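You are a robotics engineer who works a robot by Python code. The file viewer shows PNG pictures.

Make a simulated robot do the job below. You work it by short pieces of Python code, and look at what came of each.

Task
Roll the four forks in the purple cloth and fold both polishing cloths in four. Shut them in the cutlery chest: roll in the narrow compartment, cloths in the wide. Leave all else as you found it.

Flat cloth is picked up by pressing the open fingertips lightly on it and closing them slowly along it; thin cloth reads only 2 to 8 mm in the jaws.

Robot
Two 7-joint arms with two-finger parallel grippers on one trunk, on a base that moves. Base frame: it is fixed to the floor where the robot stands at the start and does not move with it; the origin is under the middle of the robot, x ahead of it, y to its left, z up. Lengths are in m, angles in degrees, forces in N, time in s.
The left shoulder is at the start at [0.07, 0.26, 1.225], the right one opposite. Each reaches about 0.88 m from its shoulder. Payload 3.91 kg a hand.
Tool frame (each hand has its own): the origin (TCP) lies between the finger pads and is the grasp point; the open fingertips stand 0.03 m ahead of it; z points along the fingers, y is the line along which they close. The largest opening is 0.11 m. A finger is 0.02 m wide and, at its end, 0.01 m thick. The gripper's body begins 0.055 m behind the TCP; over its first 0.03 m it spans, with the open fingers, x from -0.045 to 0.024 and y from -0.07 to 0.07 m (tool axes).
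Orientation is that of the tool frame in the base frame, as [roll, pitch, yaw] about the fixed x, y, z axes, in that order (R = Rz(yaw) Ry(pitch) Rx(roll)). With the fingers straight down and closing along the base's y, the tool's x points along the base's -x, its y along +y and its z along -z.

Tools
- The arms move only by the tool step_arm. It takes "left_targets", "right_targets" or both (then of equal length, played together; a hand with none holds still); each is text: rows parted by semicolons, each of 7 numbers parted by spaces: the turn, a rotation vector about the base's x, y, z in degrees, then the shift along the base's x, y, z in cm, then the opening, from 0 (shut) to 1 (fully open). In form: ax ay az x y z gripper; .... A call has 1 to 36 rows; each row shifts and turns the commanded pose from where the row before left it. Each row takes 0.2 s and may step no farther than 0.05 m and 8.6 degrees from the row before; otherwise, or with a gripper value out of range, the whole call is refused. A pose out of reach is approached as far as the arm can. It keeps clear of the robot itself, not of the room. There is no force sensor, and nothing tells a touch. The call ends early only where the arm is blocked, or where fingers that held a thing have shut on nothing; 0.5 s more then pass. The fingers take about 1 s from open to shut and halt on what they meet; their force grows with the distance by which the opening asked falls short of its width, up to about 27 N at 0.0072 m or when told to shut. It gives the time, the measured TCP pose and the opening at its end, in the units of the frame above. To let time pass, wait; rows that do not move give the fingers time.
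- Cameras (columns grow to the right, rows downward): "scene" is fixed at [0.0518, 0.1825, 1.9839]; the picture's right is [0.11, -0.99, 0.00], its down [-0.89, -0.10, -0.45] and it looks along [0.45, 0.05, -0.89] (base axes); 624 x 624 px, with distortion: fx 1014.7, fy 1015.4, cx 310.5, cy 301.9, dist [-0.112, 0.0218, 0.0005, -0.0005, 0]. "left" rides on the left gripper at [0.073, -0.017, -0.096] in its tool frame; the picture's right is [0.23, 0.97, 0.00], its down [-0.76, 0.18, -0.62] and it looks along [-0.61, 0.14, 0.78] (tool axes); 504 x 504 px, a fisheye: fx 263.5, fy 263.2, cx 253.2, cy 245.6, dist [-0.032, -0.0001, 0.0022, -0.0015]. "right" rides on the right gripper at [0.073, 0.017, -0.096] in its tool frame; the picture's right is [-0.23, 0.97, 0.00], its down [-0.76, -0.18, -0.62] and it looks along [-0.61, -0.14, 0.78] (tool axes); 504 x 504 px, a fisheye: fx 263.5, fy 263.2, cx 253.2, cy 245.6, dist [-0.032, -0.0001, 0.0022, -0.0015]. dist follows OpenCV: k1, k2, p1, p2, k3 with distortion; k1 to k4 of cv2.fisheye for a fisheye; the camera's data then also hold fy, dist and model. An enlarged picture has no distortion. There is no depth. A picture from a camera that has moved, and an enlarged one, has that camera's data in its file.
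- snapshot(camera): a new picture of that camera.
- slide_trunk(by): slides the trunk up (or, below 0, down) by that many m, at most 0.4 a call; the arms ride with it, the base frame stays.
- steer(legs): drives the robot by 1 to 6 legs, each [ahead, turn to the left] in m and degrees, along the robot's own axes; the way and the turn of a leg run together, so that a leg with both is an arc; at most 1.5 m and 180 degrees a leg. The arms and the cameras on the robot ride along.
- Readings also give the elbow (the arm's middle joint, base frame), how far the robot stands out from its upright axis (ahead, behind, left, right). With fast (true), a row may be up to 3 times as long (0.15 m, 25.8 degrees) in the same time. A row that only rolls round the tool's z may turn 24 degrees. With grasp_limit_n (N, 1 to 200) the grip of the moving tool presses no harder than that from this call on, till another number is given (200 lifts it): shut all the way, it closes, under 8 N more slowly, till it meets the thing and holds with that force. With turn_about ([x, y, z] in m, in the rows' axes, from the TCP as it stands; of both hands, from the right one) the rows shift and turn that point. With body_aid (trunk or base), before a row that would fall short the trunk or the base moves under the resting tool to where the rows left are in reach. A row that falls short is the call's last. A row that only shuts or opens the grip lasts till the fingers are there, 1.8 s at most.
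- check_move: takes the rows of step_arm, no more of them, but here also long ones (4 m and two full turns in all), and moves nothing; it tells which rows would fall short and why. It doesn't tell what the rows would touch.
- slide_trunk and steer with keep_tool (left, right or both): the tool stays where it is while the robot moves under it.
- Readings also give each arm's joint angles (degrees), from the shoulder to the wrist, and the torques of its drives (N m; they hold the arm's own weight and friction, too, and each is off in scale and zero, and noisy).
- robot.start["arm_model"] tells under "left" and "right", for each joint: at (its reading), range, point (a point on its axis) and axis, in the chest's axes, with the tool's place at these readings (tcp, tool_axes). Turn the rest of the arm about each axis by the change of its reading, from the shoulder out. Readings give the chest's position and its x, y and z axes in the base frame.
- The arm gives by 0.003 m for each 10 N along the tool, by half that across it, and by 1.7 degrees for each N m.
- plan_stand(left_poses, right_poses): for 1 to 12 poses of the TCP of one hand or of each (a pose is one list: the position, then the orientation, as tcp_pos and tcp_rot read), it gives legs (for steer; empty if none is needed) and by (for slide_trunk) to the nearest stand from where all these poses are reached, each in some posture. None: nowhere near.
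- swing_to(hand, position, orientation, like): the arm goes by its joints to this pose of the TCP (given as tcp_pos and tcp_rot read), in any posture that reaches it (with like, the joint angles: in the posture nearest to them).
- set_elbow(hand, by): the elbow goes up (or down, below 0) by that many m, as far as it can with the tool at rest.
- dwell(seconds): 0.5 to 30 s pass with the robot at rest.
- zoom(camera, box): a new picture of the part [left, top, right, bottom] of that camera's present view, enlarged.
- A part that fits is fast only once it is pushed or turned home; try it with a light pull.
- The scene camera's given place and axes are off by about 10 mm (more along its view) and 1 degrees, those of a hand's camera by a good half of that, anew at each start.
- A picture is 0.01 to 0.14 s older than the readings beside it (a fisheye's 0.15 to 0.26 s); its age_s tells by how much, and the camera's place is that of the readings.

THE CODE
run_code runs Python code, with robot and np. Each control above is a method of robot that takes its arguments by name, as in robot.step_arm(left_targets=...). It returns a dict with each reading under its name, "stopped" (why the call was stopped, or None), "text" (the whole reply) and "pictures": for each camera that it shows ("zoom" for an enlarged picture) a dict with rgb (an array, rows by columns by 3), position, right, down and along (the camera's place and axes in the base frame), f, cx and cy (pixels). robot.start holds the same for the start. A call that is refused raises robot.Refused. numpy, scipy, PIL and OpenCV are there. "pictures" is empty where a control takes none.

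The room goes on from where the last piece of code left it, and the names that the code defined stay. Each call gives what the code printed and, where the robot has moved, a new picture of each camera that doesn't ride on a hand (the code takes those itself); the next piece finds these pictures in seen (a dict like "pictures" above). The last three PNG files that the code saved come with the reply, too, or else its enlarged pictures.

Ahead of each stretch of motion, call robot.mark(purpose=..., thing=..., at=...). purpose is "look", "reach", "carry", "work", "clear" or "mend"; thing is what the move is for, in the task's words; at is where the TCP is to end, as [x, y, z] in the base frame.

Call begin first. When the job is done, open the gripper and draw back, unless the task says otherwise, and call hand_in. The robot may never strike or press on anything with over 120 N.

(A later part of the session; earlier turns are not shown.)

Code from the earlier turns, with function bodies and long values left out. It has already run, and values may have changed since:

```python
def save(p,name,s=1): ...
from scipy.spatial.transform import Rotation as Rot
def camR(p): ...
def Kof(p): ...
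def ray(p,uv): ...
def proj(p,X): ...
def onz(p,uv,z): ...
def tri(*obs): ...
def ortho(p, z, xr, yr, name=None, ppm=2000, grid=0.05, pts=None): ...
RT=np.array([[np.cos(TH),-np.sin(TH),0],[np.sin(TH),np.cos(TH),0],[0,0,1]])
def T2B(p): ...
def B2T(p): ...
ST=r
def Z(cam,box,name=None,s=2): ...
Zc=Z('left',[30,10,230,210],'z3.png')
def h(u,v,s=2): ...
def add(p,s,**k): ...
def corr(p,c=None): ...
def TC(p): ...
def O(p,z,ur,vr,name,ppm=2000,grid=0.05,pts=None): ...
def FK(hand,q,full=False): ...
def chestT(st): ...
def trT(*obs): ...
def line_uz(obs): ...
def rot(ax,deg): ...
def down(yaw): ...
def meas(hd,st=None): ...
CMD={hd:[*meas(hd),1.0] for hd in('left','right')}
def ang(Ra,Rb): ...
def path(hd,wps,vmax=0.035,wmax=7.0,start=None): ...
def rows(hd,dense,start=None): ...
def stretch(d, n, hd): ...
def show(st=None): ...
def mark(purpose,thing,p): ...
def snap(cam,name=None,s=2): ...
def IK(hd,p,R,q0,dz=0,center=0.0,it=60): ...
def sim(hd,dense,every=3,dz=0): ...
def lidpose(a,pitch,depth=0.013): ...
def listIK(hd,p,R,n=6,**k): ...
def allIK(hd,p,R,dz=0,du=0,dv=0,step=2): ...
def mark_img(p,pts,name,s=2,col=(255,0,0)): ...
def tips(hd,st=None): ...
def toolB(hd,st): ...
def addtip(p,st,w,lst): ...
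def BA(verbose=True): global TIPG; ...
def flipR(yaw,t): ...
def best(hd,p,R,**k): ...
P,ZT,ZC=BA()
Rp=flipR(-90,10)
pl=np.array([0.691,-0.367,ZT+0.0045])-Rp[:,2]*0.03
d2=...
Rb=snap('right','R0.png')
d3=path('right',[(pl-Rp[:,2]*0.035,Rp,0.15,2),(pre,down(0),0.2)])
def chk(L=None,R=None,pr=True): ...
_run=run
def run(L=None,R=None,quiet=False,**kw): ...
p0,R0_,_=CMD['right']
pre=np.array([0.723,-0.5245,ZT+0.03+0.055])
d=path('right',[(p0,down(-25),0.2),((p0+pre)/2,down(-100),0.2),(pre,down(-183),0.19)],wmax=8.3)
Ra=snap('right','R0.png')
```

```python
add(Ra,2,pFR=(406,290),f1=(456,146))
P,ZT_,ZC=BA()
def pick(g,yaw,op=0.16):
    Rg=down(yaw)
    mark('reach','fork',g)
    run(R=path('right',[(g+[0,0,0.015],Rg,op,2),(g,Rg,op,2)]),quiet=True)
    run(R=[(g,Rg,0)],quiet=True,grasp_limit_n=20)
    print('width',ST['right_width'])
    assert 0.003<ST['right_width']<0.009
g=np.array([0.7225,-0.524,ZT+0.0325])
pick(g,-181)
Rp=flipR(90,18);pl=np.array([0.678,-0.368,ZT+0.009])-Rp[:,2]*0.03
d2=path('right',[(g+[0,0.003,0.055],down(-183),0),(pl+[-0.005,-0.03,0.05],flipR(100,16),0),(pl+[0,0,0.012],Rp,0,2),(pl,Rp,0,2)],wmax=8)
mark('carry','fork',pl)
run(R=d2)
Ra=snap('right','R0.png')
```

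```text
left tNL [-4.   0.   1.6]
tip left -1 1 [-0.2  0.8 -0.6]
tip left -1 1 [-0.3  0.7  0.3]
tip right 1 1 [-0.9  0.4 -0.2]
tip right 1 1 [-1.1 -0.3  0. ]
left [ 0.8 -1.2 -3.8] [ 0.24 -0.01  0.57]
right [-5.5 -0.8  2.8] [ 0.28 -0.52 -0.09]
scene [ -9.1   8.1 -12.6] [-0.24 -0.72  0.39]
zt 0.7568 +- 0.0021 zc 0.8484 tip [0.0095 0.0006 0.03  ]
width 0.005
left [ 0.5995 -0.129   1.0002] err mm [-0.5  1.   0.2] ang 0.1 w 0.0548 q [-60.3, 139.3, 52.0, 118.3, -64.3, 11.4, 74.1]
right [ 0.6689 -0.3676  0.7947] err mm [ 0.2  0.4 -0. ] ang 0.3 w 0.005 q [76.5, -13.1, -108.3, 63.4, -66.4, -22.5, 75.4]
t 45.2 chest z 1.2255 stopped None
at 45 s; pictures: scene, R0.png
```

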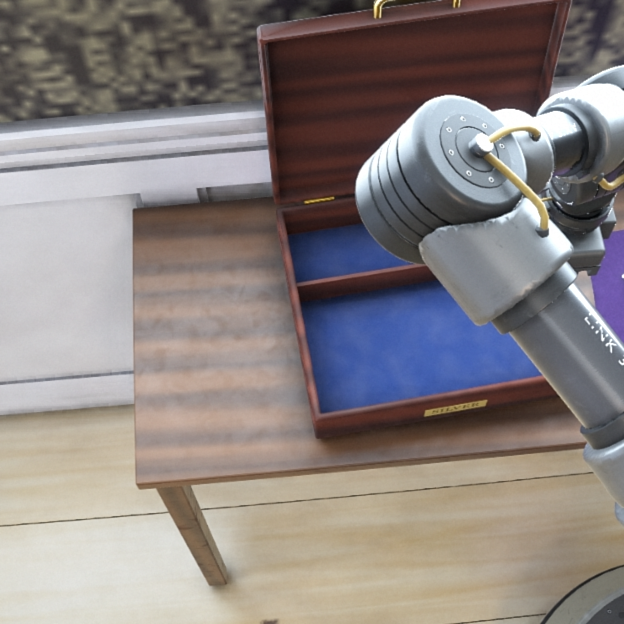

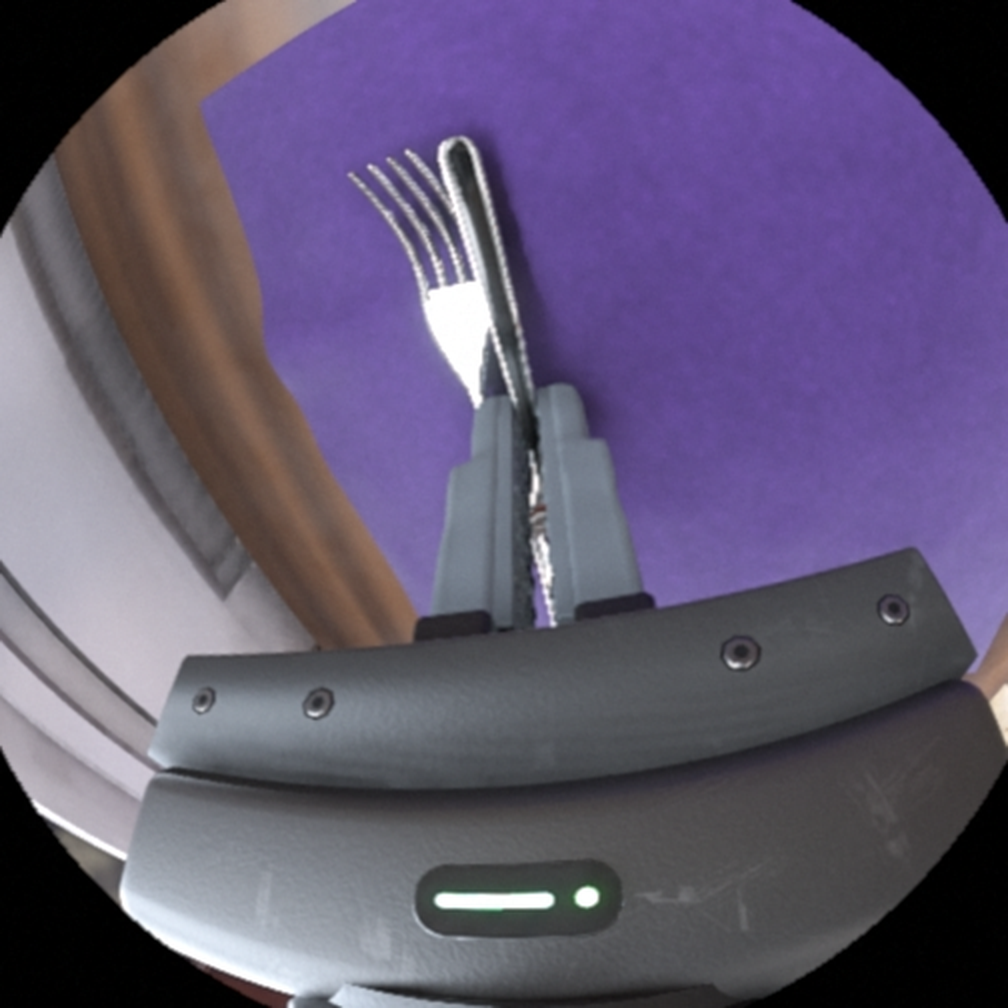

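```python
run(R=[(pl,Rp,0.12)],quiet=True)
pre=np.array([0.757,-0.775,ZT+0.03+0.06])
d3=path('right',[(pl-Rp[:,2]*0.035,Rp,0.14,2),([0.69,-0.52,ZT+0.115],flipR(125,10),0.2),([0.745,-0.72,ZT+0.115],down(170),0.22),(pre,down(178),0.22)],vmax=0.042,wmax=8)
mark('reach','fork',pre)
run(R=d3)
Ra=snap('right','R0.png');La=snap('left','L0.png')
O(Ra,ZT+0.008,(0.6,0.88),(-0.92,-0.28),'o1.png',ppm=2000,grid=0.02)
```

```text
left [ 0.5993 -0.1291  1.0003] err mm [-0.7  0.9  0.3] ang 0.1 w 0.0548 q [-60.3, 139.3, 52.0, 118.3, -64.3, 11.3, 74.1]
right [ 0.7569 -0.7755  0.8476] err mm [-0.1 -0.5  0.4] ang 0.3 w 0.025 q [90.9, 23.8, -125.5, 58.1, -59.3, 18.1, -50.3]
t 49.5 chest z 1.2256 stopped None
at 49 s; pictures: scene, R0.png, L0.png, o1.png
```

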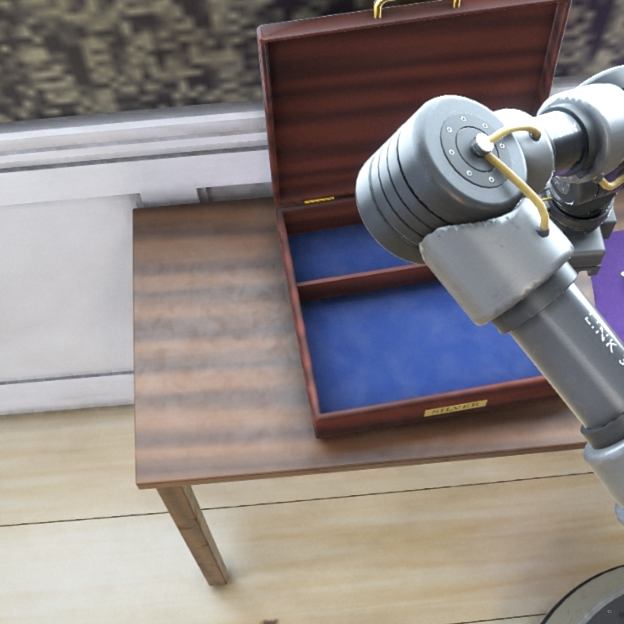

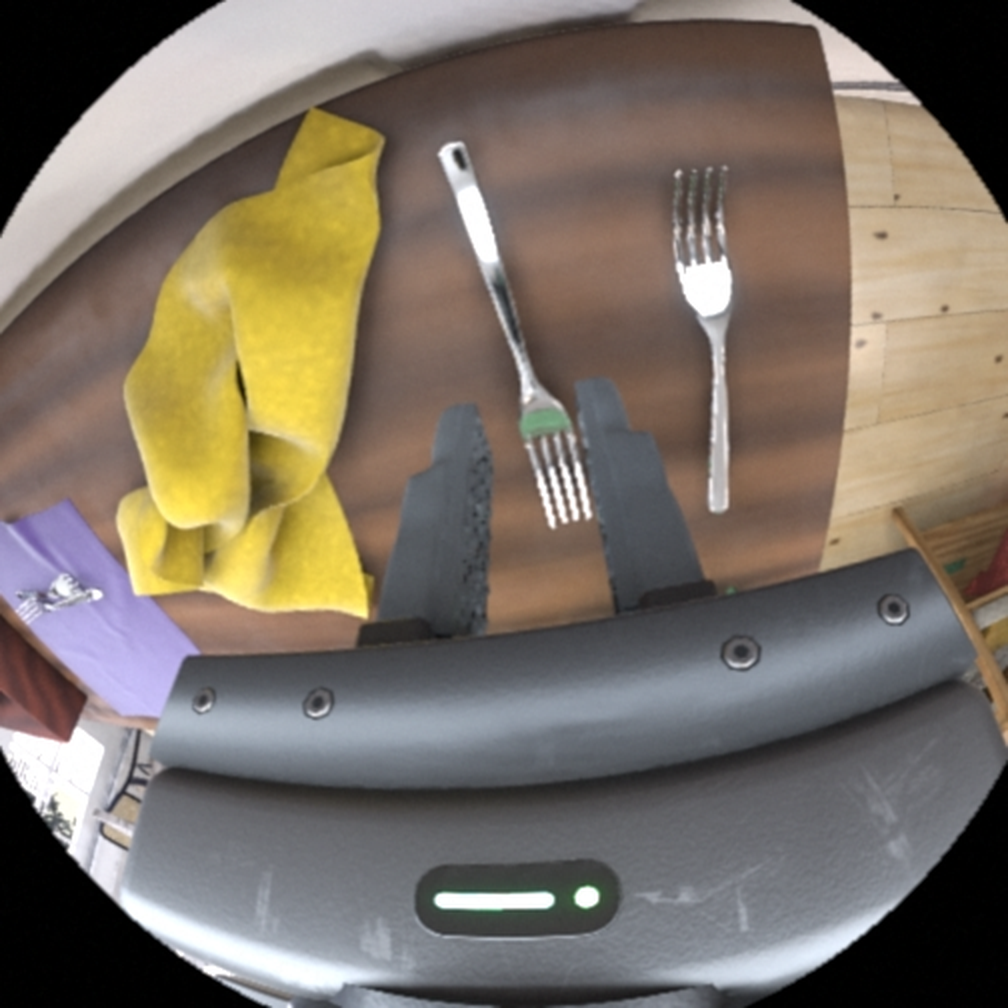

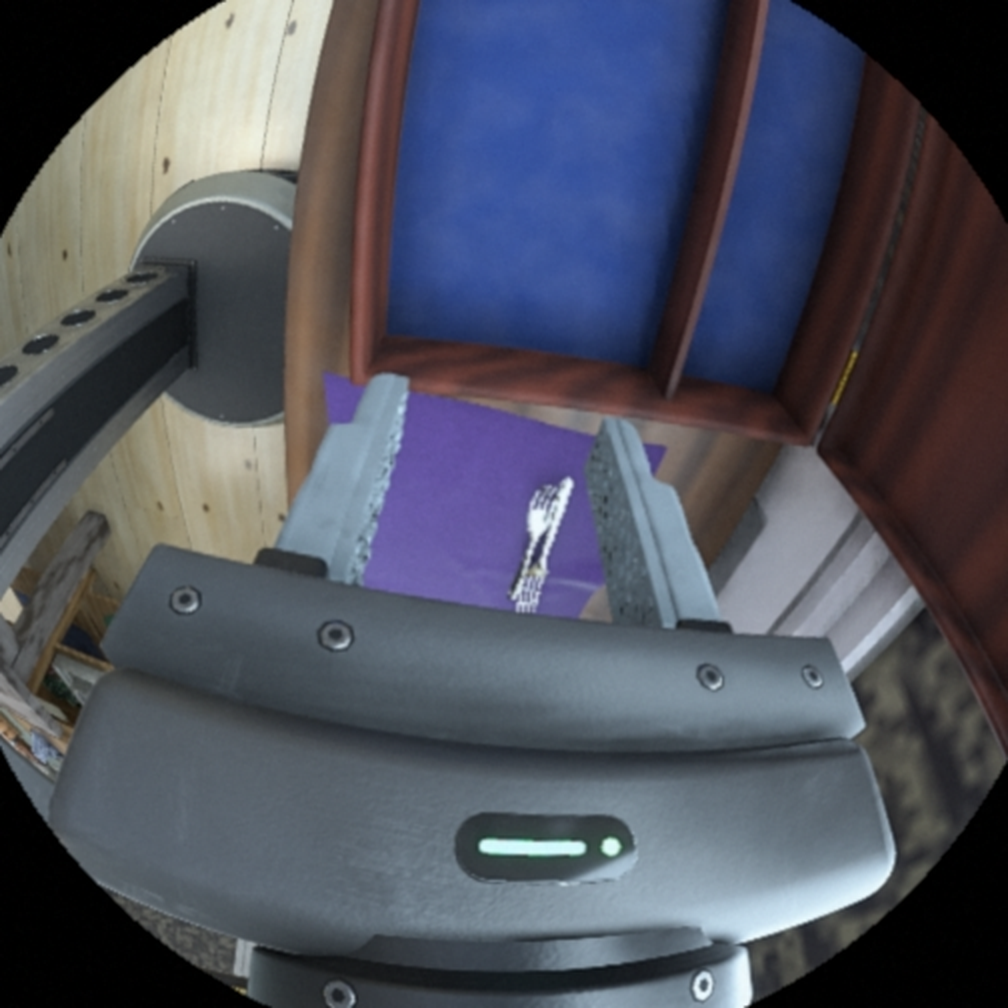

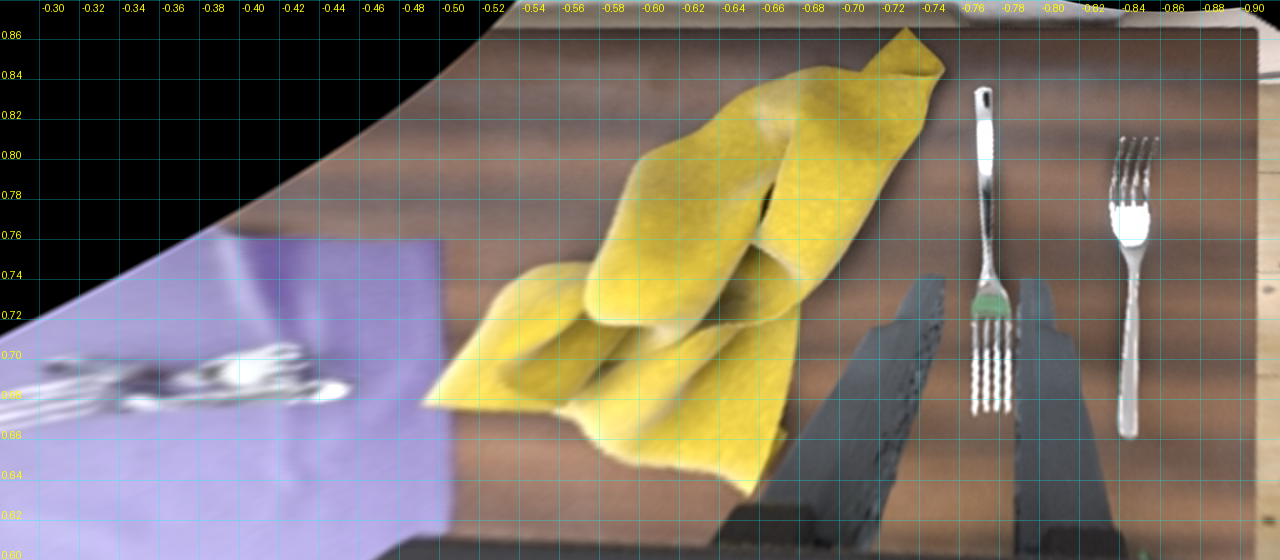

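```python
g=np.array([0.758,-0.7738,ZT+0.0325])
pick(g,178.5)
Rp=flipR(90,12);pl=np.array([0.680,-0.368,ZT+0.0145])-Rp[:,2]*0.03
d2=path('right',[(g+[-0.005,0.003,0.075],down(176),0),([0.70,-0.55,ZT+0.12],flipR(125,7),0),(pl+[-0.003,-0.02,0.045],flipR(92,12),0),(pl+[0,0,0.01],Rp,0,2),(pl,Rp,0,2)],wmax=8,vmax=0.04)
mark('carry','fork',pl)
run(R=d2)
Ra=snap('right','R1.png')
run(R=[(pl,Rp,0.12)],quiet=True)
pre=np.array([0.7375,-0.846,ZT+0.03+0.05])
d3=path('right',[(pl-Rp[:,2]*0.035,Rp,0.14,2),([0.69,-0.54,ZT+0.115],flipR(125,7),0.2),([0.73,-0.78,ZT+0.11],down(170),0.22),(pre,down(178.5),0.22)],vmax=0.042,wmax=8)
mark('reach','fork',pre)
run(R=d3)
Ra=snap('right')
O(Ra,ZT+0.008,(0.6,0.88),(-0.92,-0.48),'o1.png',ppm=2000,grid=0.02)
Zn=Z('left',[220,220,320,320],'z1.png')
```

```text
width 0.005
left [ 0.5996 -0.1292  1.0002] err mm [-0.4  0.8  0.2] ang 0.1 w 0.0548 q [-59.9, 139.3, 52.1, 118.4, -64.5, 11.8, 74.2]
right [ 0.6748 -0.3685  0.8011] err mm [ 1.  -0.5  0. ] ang 0.2 w 0.005 q [77.7, -14.0, -106.5, 57.4, -68.4, -14.2, 70.6]
t 55.8 chest z 1.2221 stopped None
left [ 0.5994 -0.1291  1.0003] err mm [-0.6  0.9  0.3] ang 0.1 w 0.0548 q [-60.2, 139.3, 52.0, 118.4, -64.3, 11.4, 74.1]
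right [ 0.7376 -0.8462  0.8373] err mm [ 0.1 -0.2  0.1] ang 0.1 w 0.025 q [90.5, 30.9, -127.4, 58.7, -57.4, 18.6, -56.6]
t 60.4 chest z 1.2248 stopped None
at 60 s; pictures: scene, R1.png, o1.png, z1.png
```

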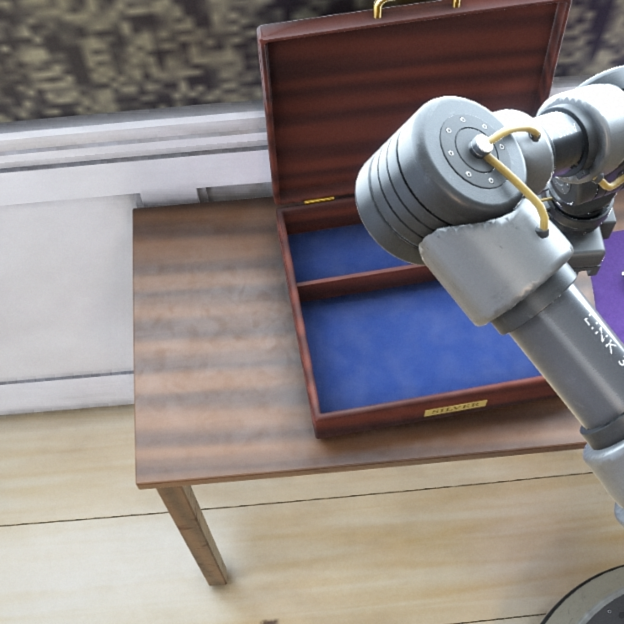

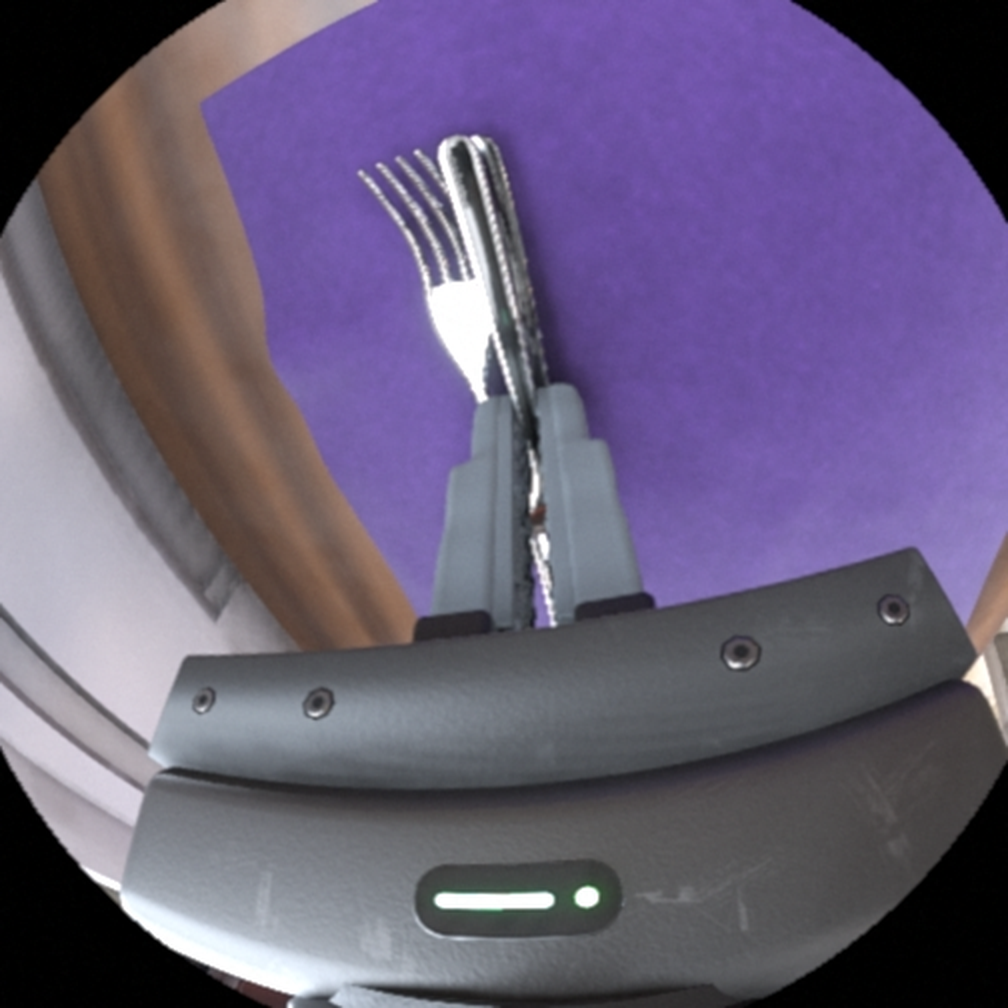

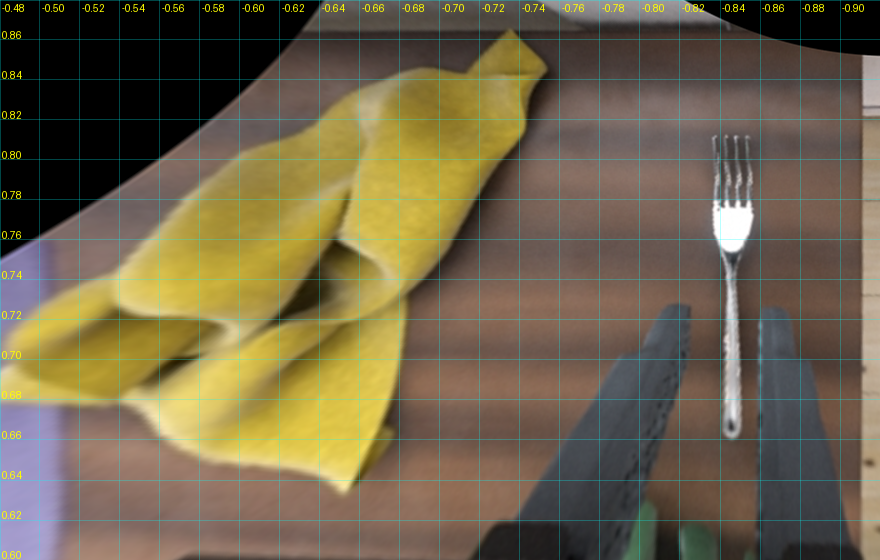

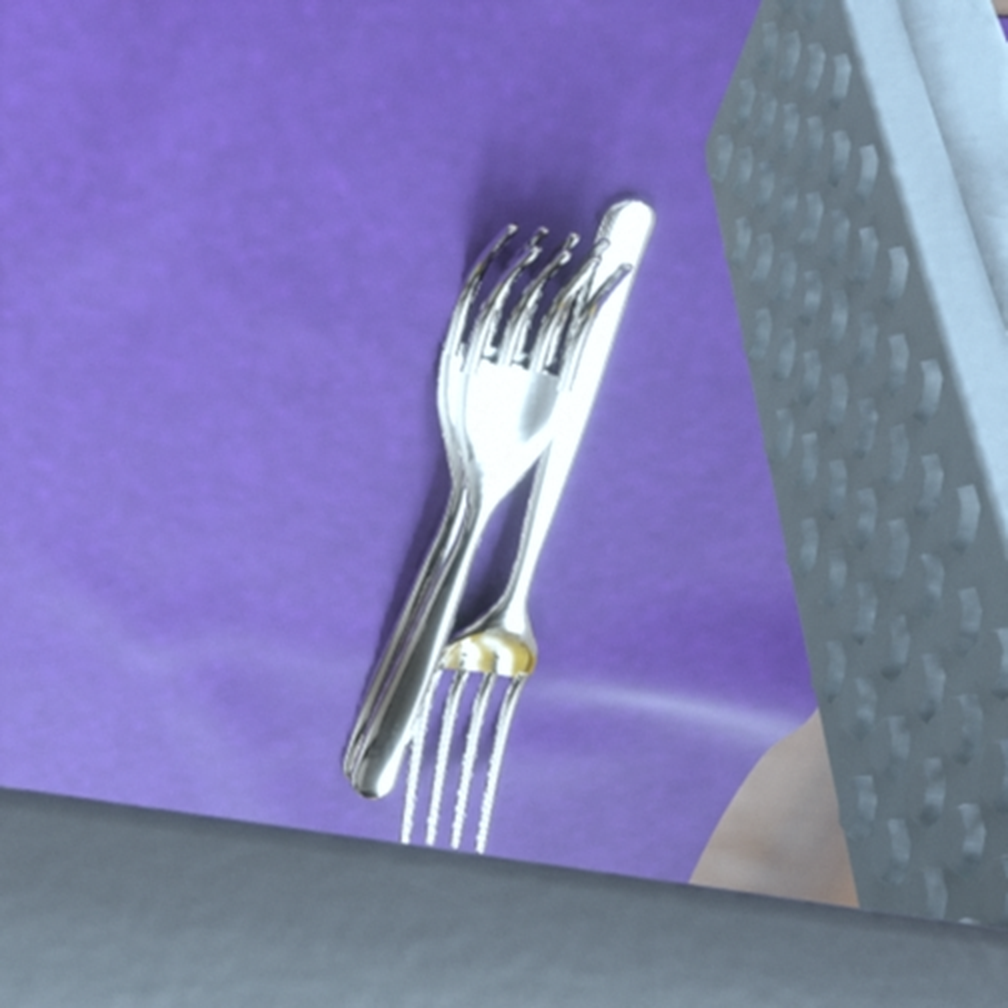

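```python
c=TC(Zn)
print('A end',onz(c,h(631,205),ZT+0.005),'A neck',onz(c,h(517,595),ZT+0.012))
g=np.array([0.739,-0.846,ZT+0.0325])
pick(g,180)
Rp=flipR(90,9);pl=np.array([0.692,-0.368,ZT+0.019])-Rp[:,2]*0.03
d2=path('right',[(g+[-0.005,0.005,0.075],down(178),0),([0.705,-0.55,ZT+0.12],flipR(120,6),0),(pl+[-0.003,-0.02,0.045],flipR(92,9),0),(pl+[0,0,0.01],Rp,0,2),(pl,Rp,0,2)],wmax=8,vmax=0.04)
mark('carry','fork',pl)
run(R=d2)
Ra=snap('right','R1.png')
run(R=[(pl,Rp,0.12)],quiet=True)
Ra=snap('right','R0.png')
```

```text
A end [ 0.69073543 -0.29150428  0.76220623] A neck [ 0.69428983 -0.37861489  0.76920623]
width 0.0053
left [ 0.5995 -0.1293  1.0004] err mm [-0.5  0.7  0.4] ang 0.1 w 0.0548 q [-60.5, 139.4, 52.0, 118.3, -64.2, 11.2, 74.1]
right [ 0.6884 -0.3677  0.8066] err mm [1.1 0.3 0.8] ang 0.3 w 0.0053 q [77.3, -16.6, -105.9, 47.8, -69.1, -9.2, 64.1]
t 67.3 chest z 1.2267 stopped None
at 68 s; pictures: scene, R1.png, R0.png
```

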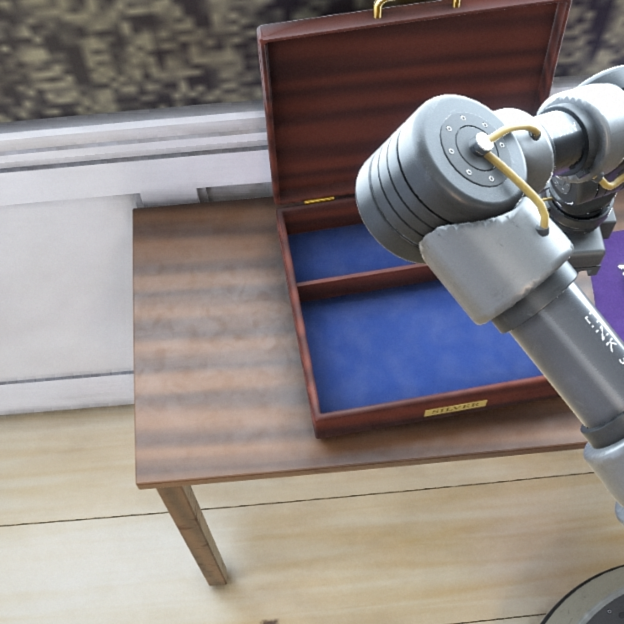

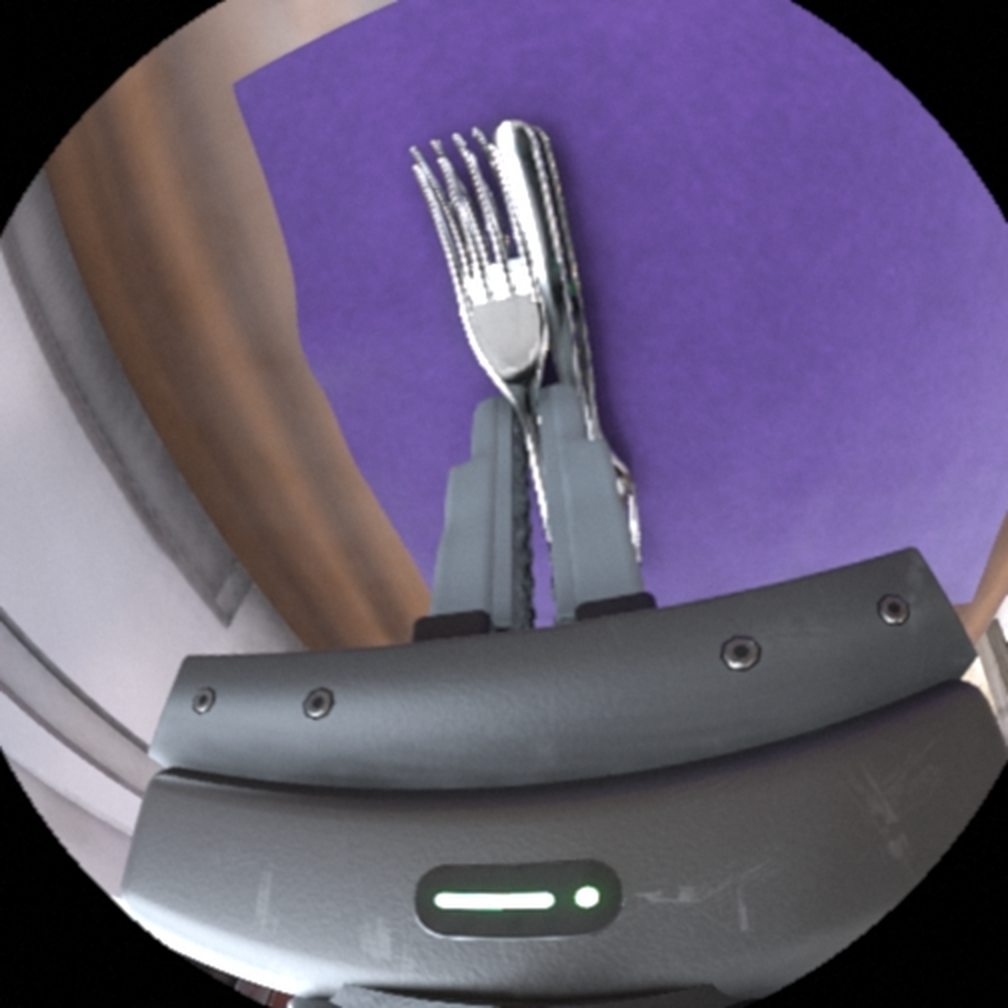

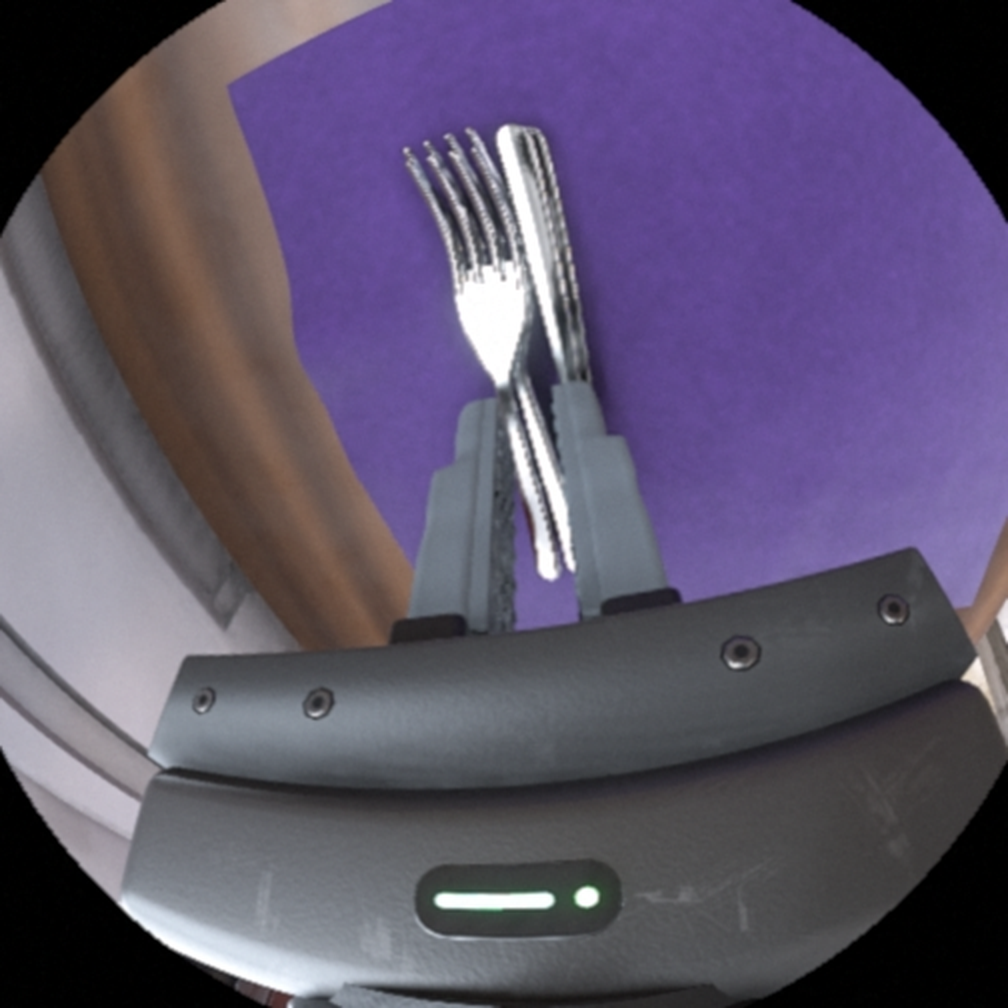

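```python
Rc=snap('right');Lc=snap('left')
O(Rc,ZT+0.002,(0.58,0.82),(-0.54,-0.2),'o1.png',ppm=3000,grid=0.02)
for du,dz in((0,0),(0,-0.06),(0,-0.12),(0.04,0),(0.04,-0.06)):
    print('du,dz',du,dz)
    for hd,v,yaw,sg in(('right',-0.445,90,1),('left',-0.29,-90,-1)):
        s=''
        for lean in(0,10,20):
            R=rot('u',sg*lean)@down(yaw);s+=best(hd,np.array([0.75,v,ZT])-R[:,2]*0.03,R,du=du,dz=dz)
        print(hd,s)
    for u in(0.52,0.56,0.60,0.66):
        s=''
        for t in(-50,-40,-30,-20,0,20,40,60,75):
            R=flipR(-90,t);p=np.array([u,-0.365,0.78])-R[:,2]*0.015;s+=best('left',p,R,du=du,dz=dz)
        print('  flip',u,s)
print(robot.snapshot(camera='right')['text'])
```

```text
du,dz 0 0
right    1  12  21
left   24  30  35
  flip 0.52   11  20  24  25  24  16  15   3  10
  flip 0.56   --  14  21  24  24  20  20  10  10
  flip 0.6   --  --  18  22  25  22  25  17  12
  flip 0.66   --  --  --  16  25  26  33  27  16
du,dz 0 -0.06
right    6  17  25
left   23  28  34
  flip 0.52   16  22  24  26  24  16   7  --   6
  flip 0.56    1  17  22  24  25  20  12   5   6
  flip 0.6   --   7  19  23  25  22  16  12   6
  flip 0.66   --  --   0  18  24  24  22  22  11
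du,dz 0 -0.12
right    9  19  27
left   22  27  32
  flip 0.52   18  23  26  26  24  13  --  --   2
  flip 0.56    8  19  23  25  26  19   2  --   0
  flip 0.6    0  11  20  23  26  22   9   7  --
  flip 0.66   --  --   7  19  24  24  16  18   9
du,dz 0.04 0
right   12  21  28
left   26  31  36
  flip 0.52   18  22  25  26  23  12  10   2  10
  flip 0.56   11  20  24  25  24  16  15   3  10
  flip 0.6   --  14  21  24  24  20  20  10  10
  flip 0.66   --  --  13  21  25  24  27  20  14
du,dz 0.04 -0.06
right   14  23  30
left   24  30  34
  flip 0.52   21  24  26  26  22  10   1  --   8
  flip 0.56   16  22  24  26  24  16   7  --   6
  flip 0.6    1  17  22  24  25  20  12   5   6
  flip 0.66   --  --  16  22  25  22  18  15   8
taken
at 68 s; pictures: o1.png
```

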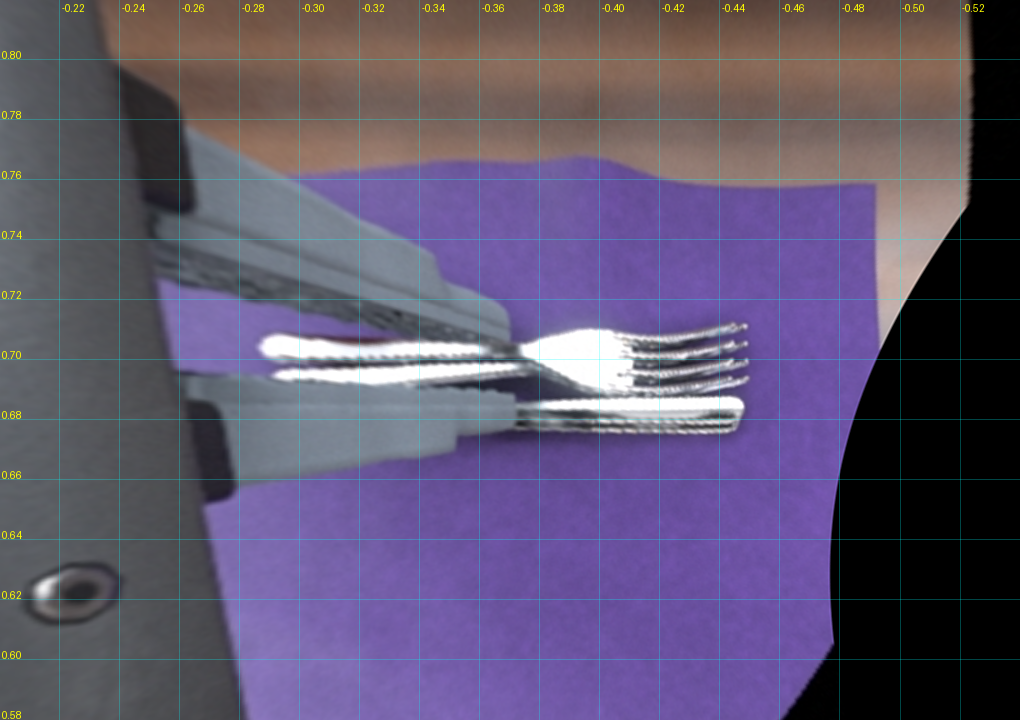

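```python
def tcp(tip,R): return np.array(tip,float)-R[:,2]*0.03
RRe=rot('u',8)@down(90);RLe=down(-90)
eR=np.array([0.741,-0.447,ZT+0.0014]);eL=np.array([0.745,-0.287,ZT])
op=0.026/0.11
pR,RR_,_=CMD['right']
dr=path('right',[(pR-RR_[:,2]*0.022,RR_,0.14,2),(tcp(eR+[-0.008,0,0.04],RRe),RRe,op,5),(tcp(eR+[0,0,0.012],RRe),RRe,op,4)])
dl=path('left',[(tcp(eL+[-0.03,0.02,0.11],RLe),RLe,op,7),(tcp(eL+[0,0,0.012],RLe),RLe,op,5)])
mark('reach','purple cloth',tcp(eR,RRe))
run(dl,dr)
Ra=snap('right','R0.png');La=snap('left','L0.png')
print(ST['left_joint torques'],ST['right_joint torques'])
ST_free=ST
```

```text
left hand would fall short: row 3, 4, 5, 6, 7, 8, 9, 10, 11, 12 (row 3: joint 1, 2 at its end (1 is at the shoulder); short by 0.01 m and 0.0 degrees; another posture of the arm reaches the last pose; with body_aid the robot looks for a place from which the rows are in reach)
Traceback (most recent call last):
  File "code34", line 10, in <module>
    run(dl,dr)
    ~~~^^^^^^^
  File "code28", line 13, in run
    if not chk(L,R,False): raise RuntimeError('not in reach; nothing moved')
                           ^^^^^^^^^^^^^^^^^^^^^^^^^^^^^^^^^^^^^^^^^^^^^^^^^
RuntimeError: not in reach; nothing moved
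at 68 s; pictures: scene
```

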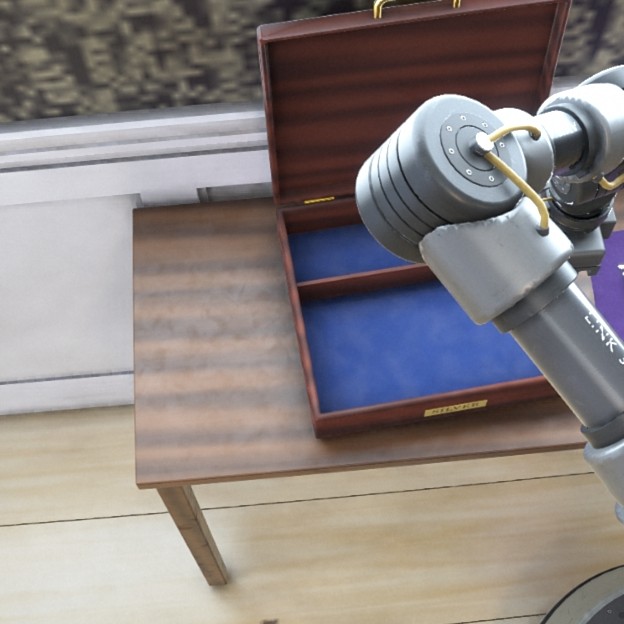

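```python
def FKT(hd,q):
    cp,cR=chestT(ST);p,R,pts,_=FK(hd,q,True)
    return B2T(cp+cR@p),RT.T@cR@R,B2T(cp+pts@cR.T)
q0=np.array(ST['left_joint angles'])
for tgt in([0.60,-0.13,1.0],[0.68,-0.22,0.96],[0.55,0.0,1.0],[0.60,0.0,0.98]):
    A=allIK('left',np.array(tgt),down(-90));A=A[(A[:,2]<-70)&(A[:,0]>0)];q1=A[np.argmax(A[:,7]),:7]
    print(tgt,q1.round(0))
    for s in np.linspace(0,1,7):
        p,R,pts=FKT('left',q0+(q1-q0)*s);print('  ',p.round(2),R[:,2].round(2),'elb',pts[3].round(2))
```

```text
[0.6, -0.13, 1.0] [ 120.   41. -128.  118.  -64.   11.   74.]
   [ 0.6  -0.13  1.  ] [ 0. -0. -1.] elb [0.48 0.05 1.36]
   [0.57 0.05 1.05] [ 0.11  0.07 -0.99] elb [0.34 0.14 1.4 ]
   [0.5  0.11 1.01] [ 0.15 -0.11 -0.98] elb [0.24 0.2  1.33]
   [0.5  0.03 0.94] [ 0.14 -0.38 -0.91] elb [0.24 0.21 1.22]
   [ 0.54 -0.09  0.92] [ 0.02 -0.53 -0.85] elb [0.33 0.18 1.17]
   [ 0.56 -0.16  0.94] [-0.09 -0.4  -0.91] elb [0.44 0.13 1.22]
   [ 0.6  -0.13  1.  ] [ 0.  0. -1.] elb [0.48 0.05 1.36]
[0.68, -0.22, 0.96] [ 109.   24. -124.   97.  -62.   14.   73.]
   [ 0.6  -0.13  1.  ] [ 0. -0. -1.] elb [0.48 0.05 1.36]
   [0.57 0.06 1.04] [ 0.11  0.03 -0.99] elb [0.34 0.15 1.38]
   [0.52 0.12 0.98] [ 0.15 -0.18 -0.97] elb [0.25 0.2  1.29]
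   [0.53 0.03 0.89] [ 0.13 -0.47 -0.87] elb [0.26 0.2  1.17]
   [ 0.57 -0.13  0.87] [-0.03 -0.62 -0.79] elb [0.38 0.15 1.11]
   [ 0.61 -0.23  0.89] [-0.16 -0.45 -0.88] elb [0.5  0.06 1.17]
   [ 0.68 -0.22  0.96] [ 0.  0. -1.] elb [ 0.55 -0.05  1.32]
[0.55, 0.0, 1.0] [ 128.   62. -135.  121.  -72.    9.   55.]
   [ 0.6  -0.13  1.  ] [ 0. -0. -1.] elb [0.48 0.05 1.36]
   [0.57 0.06 1.07] [ 0.1   0.15 -0.98] elb [0.35 0.13 1.42]
   [0.49 0.14 1.05] [ 0.12  0.05 -0.99] elb [0.23 0.18 1.37]
   [0.46 0.11 0.98] [ 0.13 -0.18 -0.98] elb [0.2  0.21 1.28]
   [0.49 0.02 0.94] [ 0.07 -0.34 -0.94] elb [0.26 0.21 1.22]
   [ 0.52 -0.03  0.94] [-0.01 -0.29 -0.96] elb [0.34 0.19 1.23]
   [0.55 0.   1.  ] [ 0.  0. -1.] elb [0.38 0.15 1.33]
[0.6, 0.0, 0.98] [ 119.   57. -131.  110.  -70.    9.   50.]
   [ 0.6  -0.13  1.  ] [ 0. -0. -1.] elb [0.48 0.05 1.36]
   [0.57 0.06 1.06] [ 0.11  0.13 -0.99] elb [0.35 0.13 1.41]
   [0.5  0.15 1.04] [ 0.13  0.03 -0.99] elb [0.24 0.19 1.36]
   [0.48 0.12 0.96] [ 0.13 -0.2  -0.97] elb [0.21 0.21 1.27]
   [0.51 0.03 0.91] [ 0.06 -0.36 -0.93] elb [0.27 0.2  1.2 ]
   [ 0.56 -0.03  0.92] [-0.02 -0.3  -0.95] elb [0.36 0.18 1.22]
   [0.6  0.   0.98] [ 0.  0. -1.] elb [0.42 0.13 1.32]
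at 68 s; pictures: none, as the robot has not moved
```

```python
def swing(hd,p,R,like):
    global ST
    ST=robot.swing_to(hand=hd,position=[float(x) for x in T2B(p)],orientation=[float(x) for x in Rot.from_matrix(RT@R).as_euler('xyz',degrees=True)],like=[float(x) for x in like])
    CMD[hd]=[*meas(hd),CMD[hd][2]];show();print(np.round(CMD[hd][0]-p,4))
for tgt in([0.63,-0.17,1.0],[0.58,-0.05,1.0]):
    A=allIK('left',np.array(tgt),down(-90));A=A[(A[:,2]<-70)&(A[:,0]>0)];q1=A[np.argmax(A[:,7]),:7]
    mark('reach','purple cloth',tgt)
    try:
        swing('left',np.array(tgt),down(-90),q1);break
    except robot.Refused as e: print(tgt,'refused',e)
```

```text
left [ 0.63   -0.1696  1.    ] err mm [0. 0. 0.] ang 0.0 w 0.0548 q [114.8, 34.7, -121.9, 111.0, -66.8, 13.3, 74.8]
right [ 0.6879 -0.3678  0.8057] err mm [ 0.6  0.2 -0.1] ang 0.3 w 0.0132 q [77.4, -16.4, -105.8, 48.3, -69.3, -9.4, 64.4]
t 74.8 chest z 1.2253 stopped None
[0.     0.0004 0.    ]
at 75 s; pictures: scene
```

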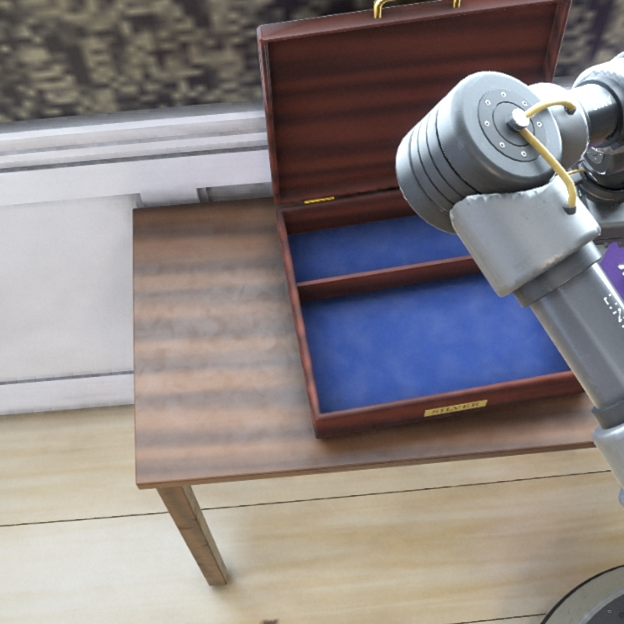

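```python
dr=path('right',[(pR-RR_[:,2]*0.022,RR_,0.14,2),(tcp(eR+[-0.008,0,0.04],RRe),RRe,op,5),(tcp(eR+[0,0,0.012],RRe),RRe,op,4)])
dl=path('left',[(tcp(eL+[-0.02,0.015,0.085],RLe),RLe,op,7),(tcp(eL+[0,0,0.012],RLe),RLe,op,5)])
mark('reach','purple cloth',tcp(eR,RRe))
run(dl,dr)
Ra=snap('right','R0.png');La=snap('left','L0.png')
print(ST['left_joint torques'],ST['right_joint torques'])
ST_free=ST
```

```text
left [ 0.744  -0.2878  0.799 ] err mm [-1.  -0.8 -0.2] ang 0.3 w 0.0257 q [86.1, 6.4, -125.3, 59.8, -56.3, 13.3, 60.0]
right [ 0.7415 -0.4512  0.8002] err mm [ 0.5 -0.  -0.1] ang 0.4 w 0.0262 q [77.2, -10.1, -106.6, 31.9, -66.6, 10.9, 44.0]
t 77.5 chest z 1.2257 stopped None
[27.43, 0.65, 5.29, -2.17, -0.15, -0.26, 0.2] [22.95, -1.95, 3.55, -0.98, -0.15, -0.11, -0.11]
at 78 s; pictures: scene, R0.png, L0.png
```

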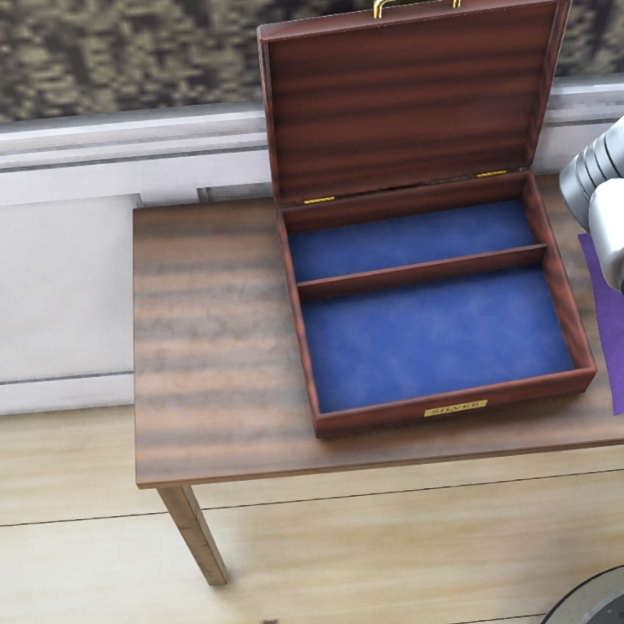

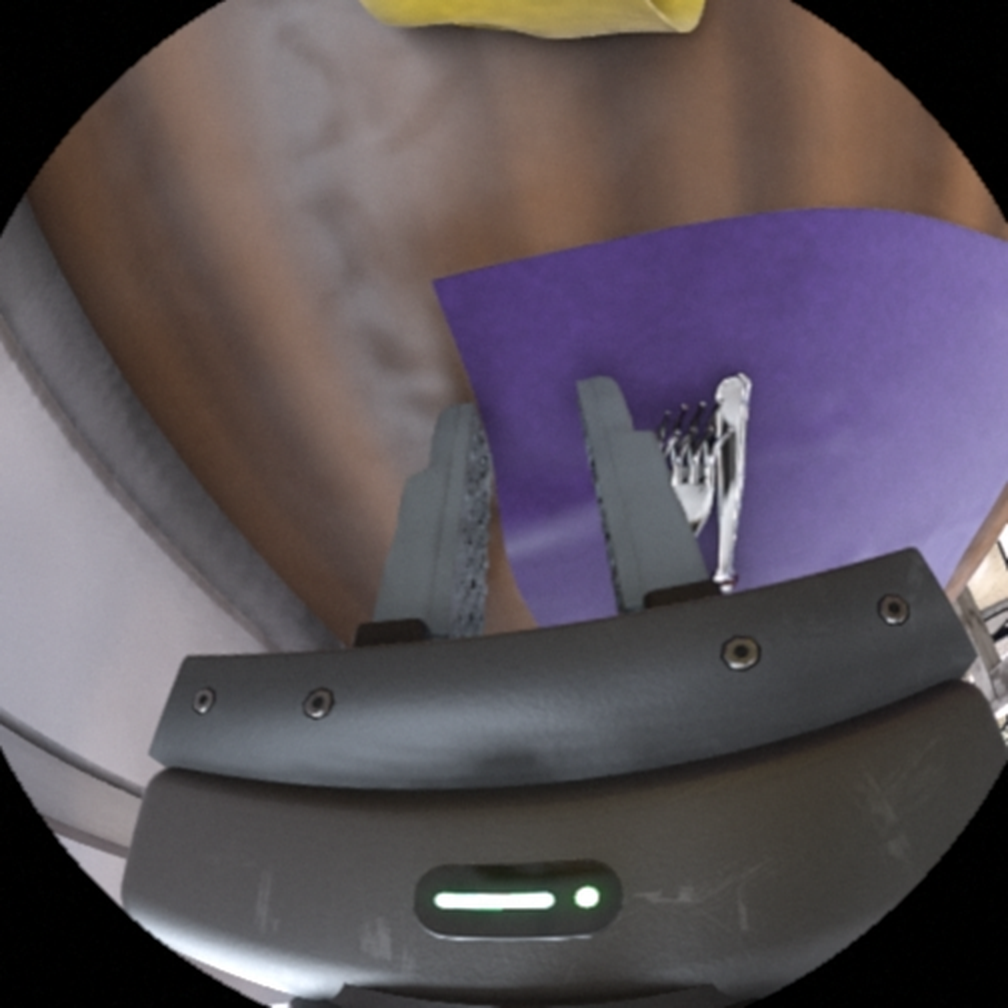

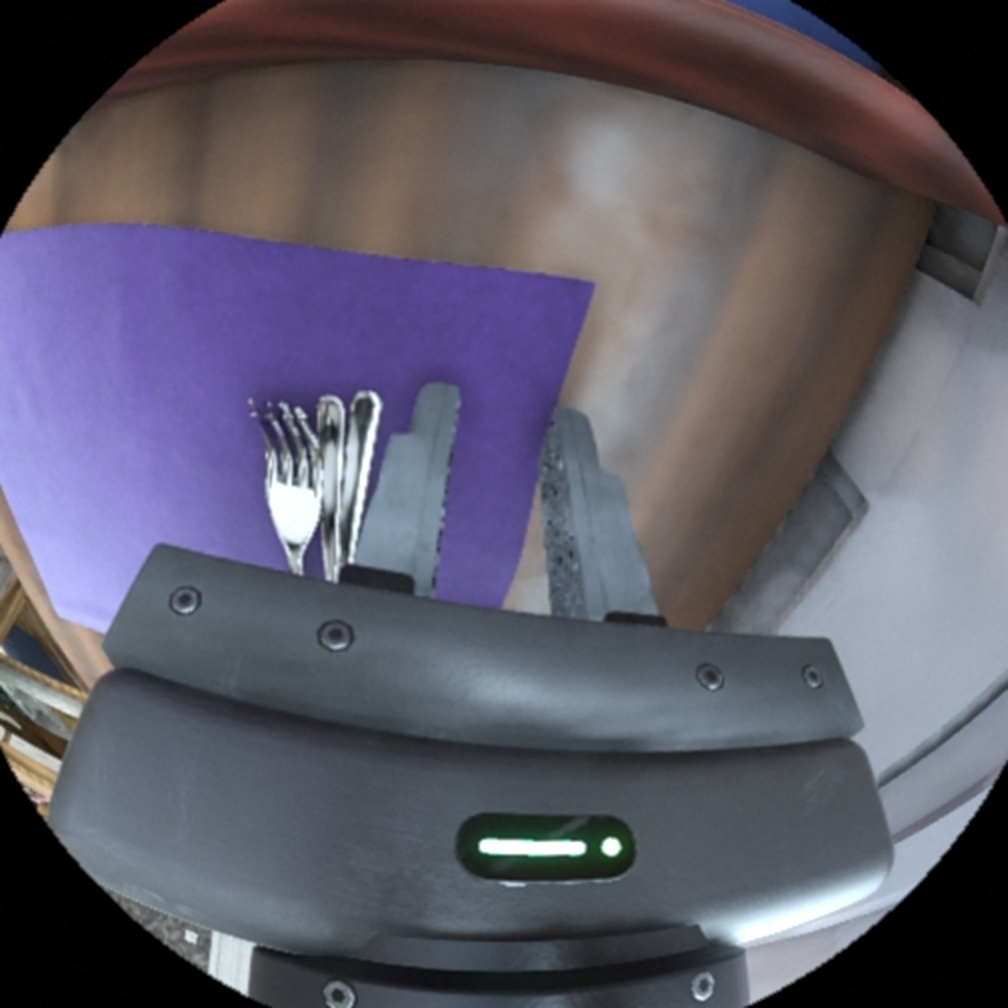

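```python
print('R edge',onz(TC(Ra),[h(433,280),h(475,398),h(493,470)],ZT+0.001).round(4))
print('L edge',onz(TC(La),[h(595,283),h(557,400),h(535,480)],ZT+0.001).round(4))
print('tri FL',trT((La,h(595,283)),(Zc,h(850,862))),'FR',trT((Ra,h(433,280)),(Rc,h(229,87))))
def force(hd,st,ref):
    q=st[hd+'_joint angles'];p,R,pts,axs=FK(hd,q,True)
    J=np.cross(axs,p-pts);dt=np.array(st[hd+'_joint torques'])-np.array(ref[hd+'_joint torques'])
    return (-np.linalg.lstsq(J,dt,rcond=None)[0]).round(1)
eR=np.array([0.7405,-0.447,ZT+0.0014]);eL=np.array([0.7445,-0.287,ZT])
mark('reach','purple cloth',tcp(eR,RRe))
run(path('left',[(tcp(eL+[0,0,-0.0005],RLe),RLe,op,4)]),path('right',[(tcp(eR+[0,0,-0.0005],RRe),RRe,op,4)]))
print(force('left',ST,ST_free),force('right',ST,ST_free))
print(ST['left_joint torques'],ST['right_joint torques'])
Ra=snap('right','R0.png');La=snap('left','L0.png')
```

```text
R edge [[ 0.7576 -0.4904  0.7582]
 [ 0.7571 -0.4519  0.7582]
 [ 0.7591 -0.4229  0.7582]]
L edge [[ 0.7605 -0.2433  0.7582]
 [ 0.7599 -0.2811  0.7582]
 [ 0.7609 -0.3116  0.7582]]
tri FL (array([ 0.7585, -0.2413,  0.7666]), array([0., 0.])) FR (array([ 0.7576, -0.4906,  0.7594]), array([0.0003, 0.0003]))
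left [ 0.7439 -0.2874  0.7916] err mm [-0.6 -0.4  4.9] ang 0.4 w 0.0257 q [85.0, 5.9, -125.6, 57.9, -55.8, 13.5, 59.2]
right [ 0.7414 -0.451   0.7922] err mm [0.9 0.2 4.4] ang 0.4 w 0.0262 q [76.2, -11.6, -108.3, 28.6, -65.5, 12.3, 42.8]
t 78.7 chest z 1.2259 stopped None
[-2.3  1.7 12.3] [-1.1 -1.1  8.5]
[21.65, -0.46, 3.9, -2.2, 0.02, -0.14, 0.1] [18.81, -2.09, 2.36, -0.95, 0.0, -0.13, -0.13]
at 79 s; pictures: scene, R0.png, L0.png
```

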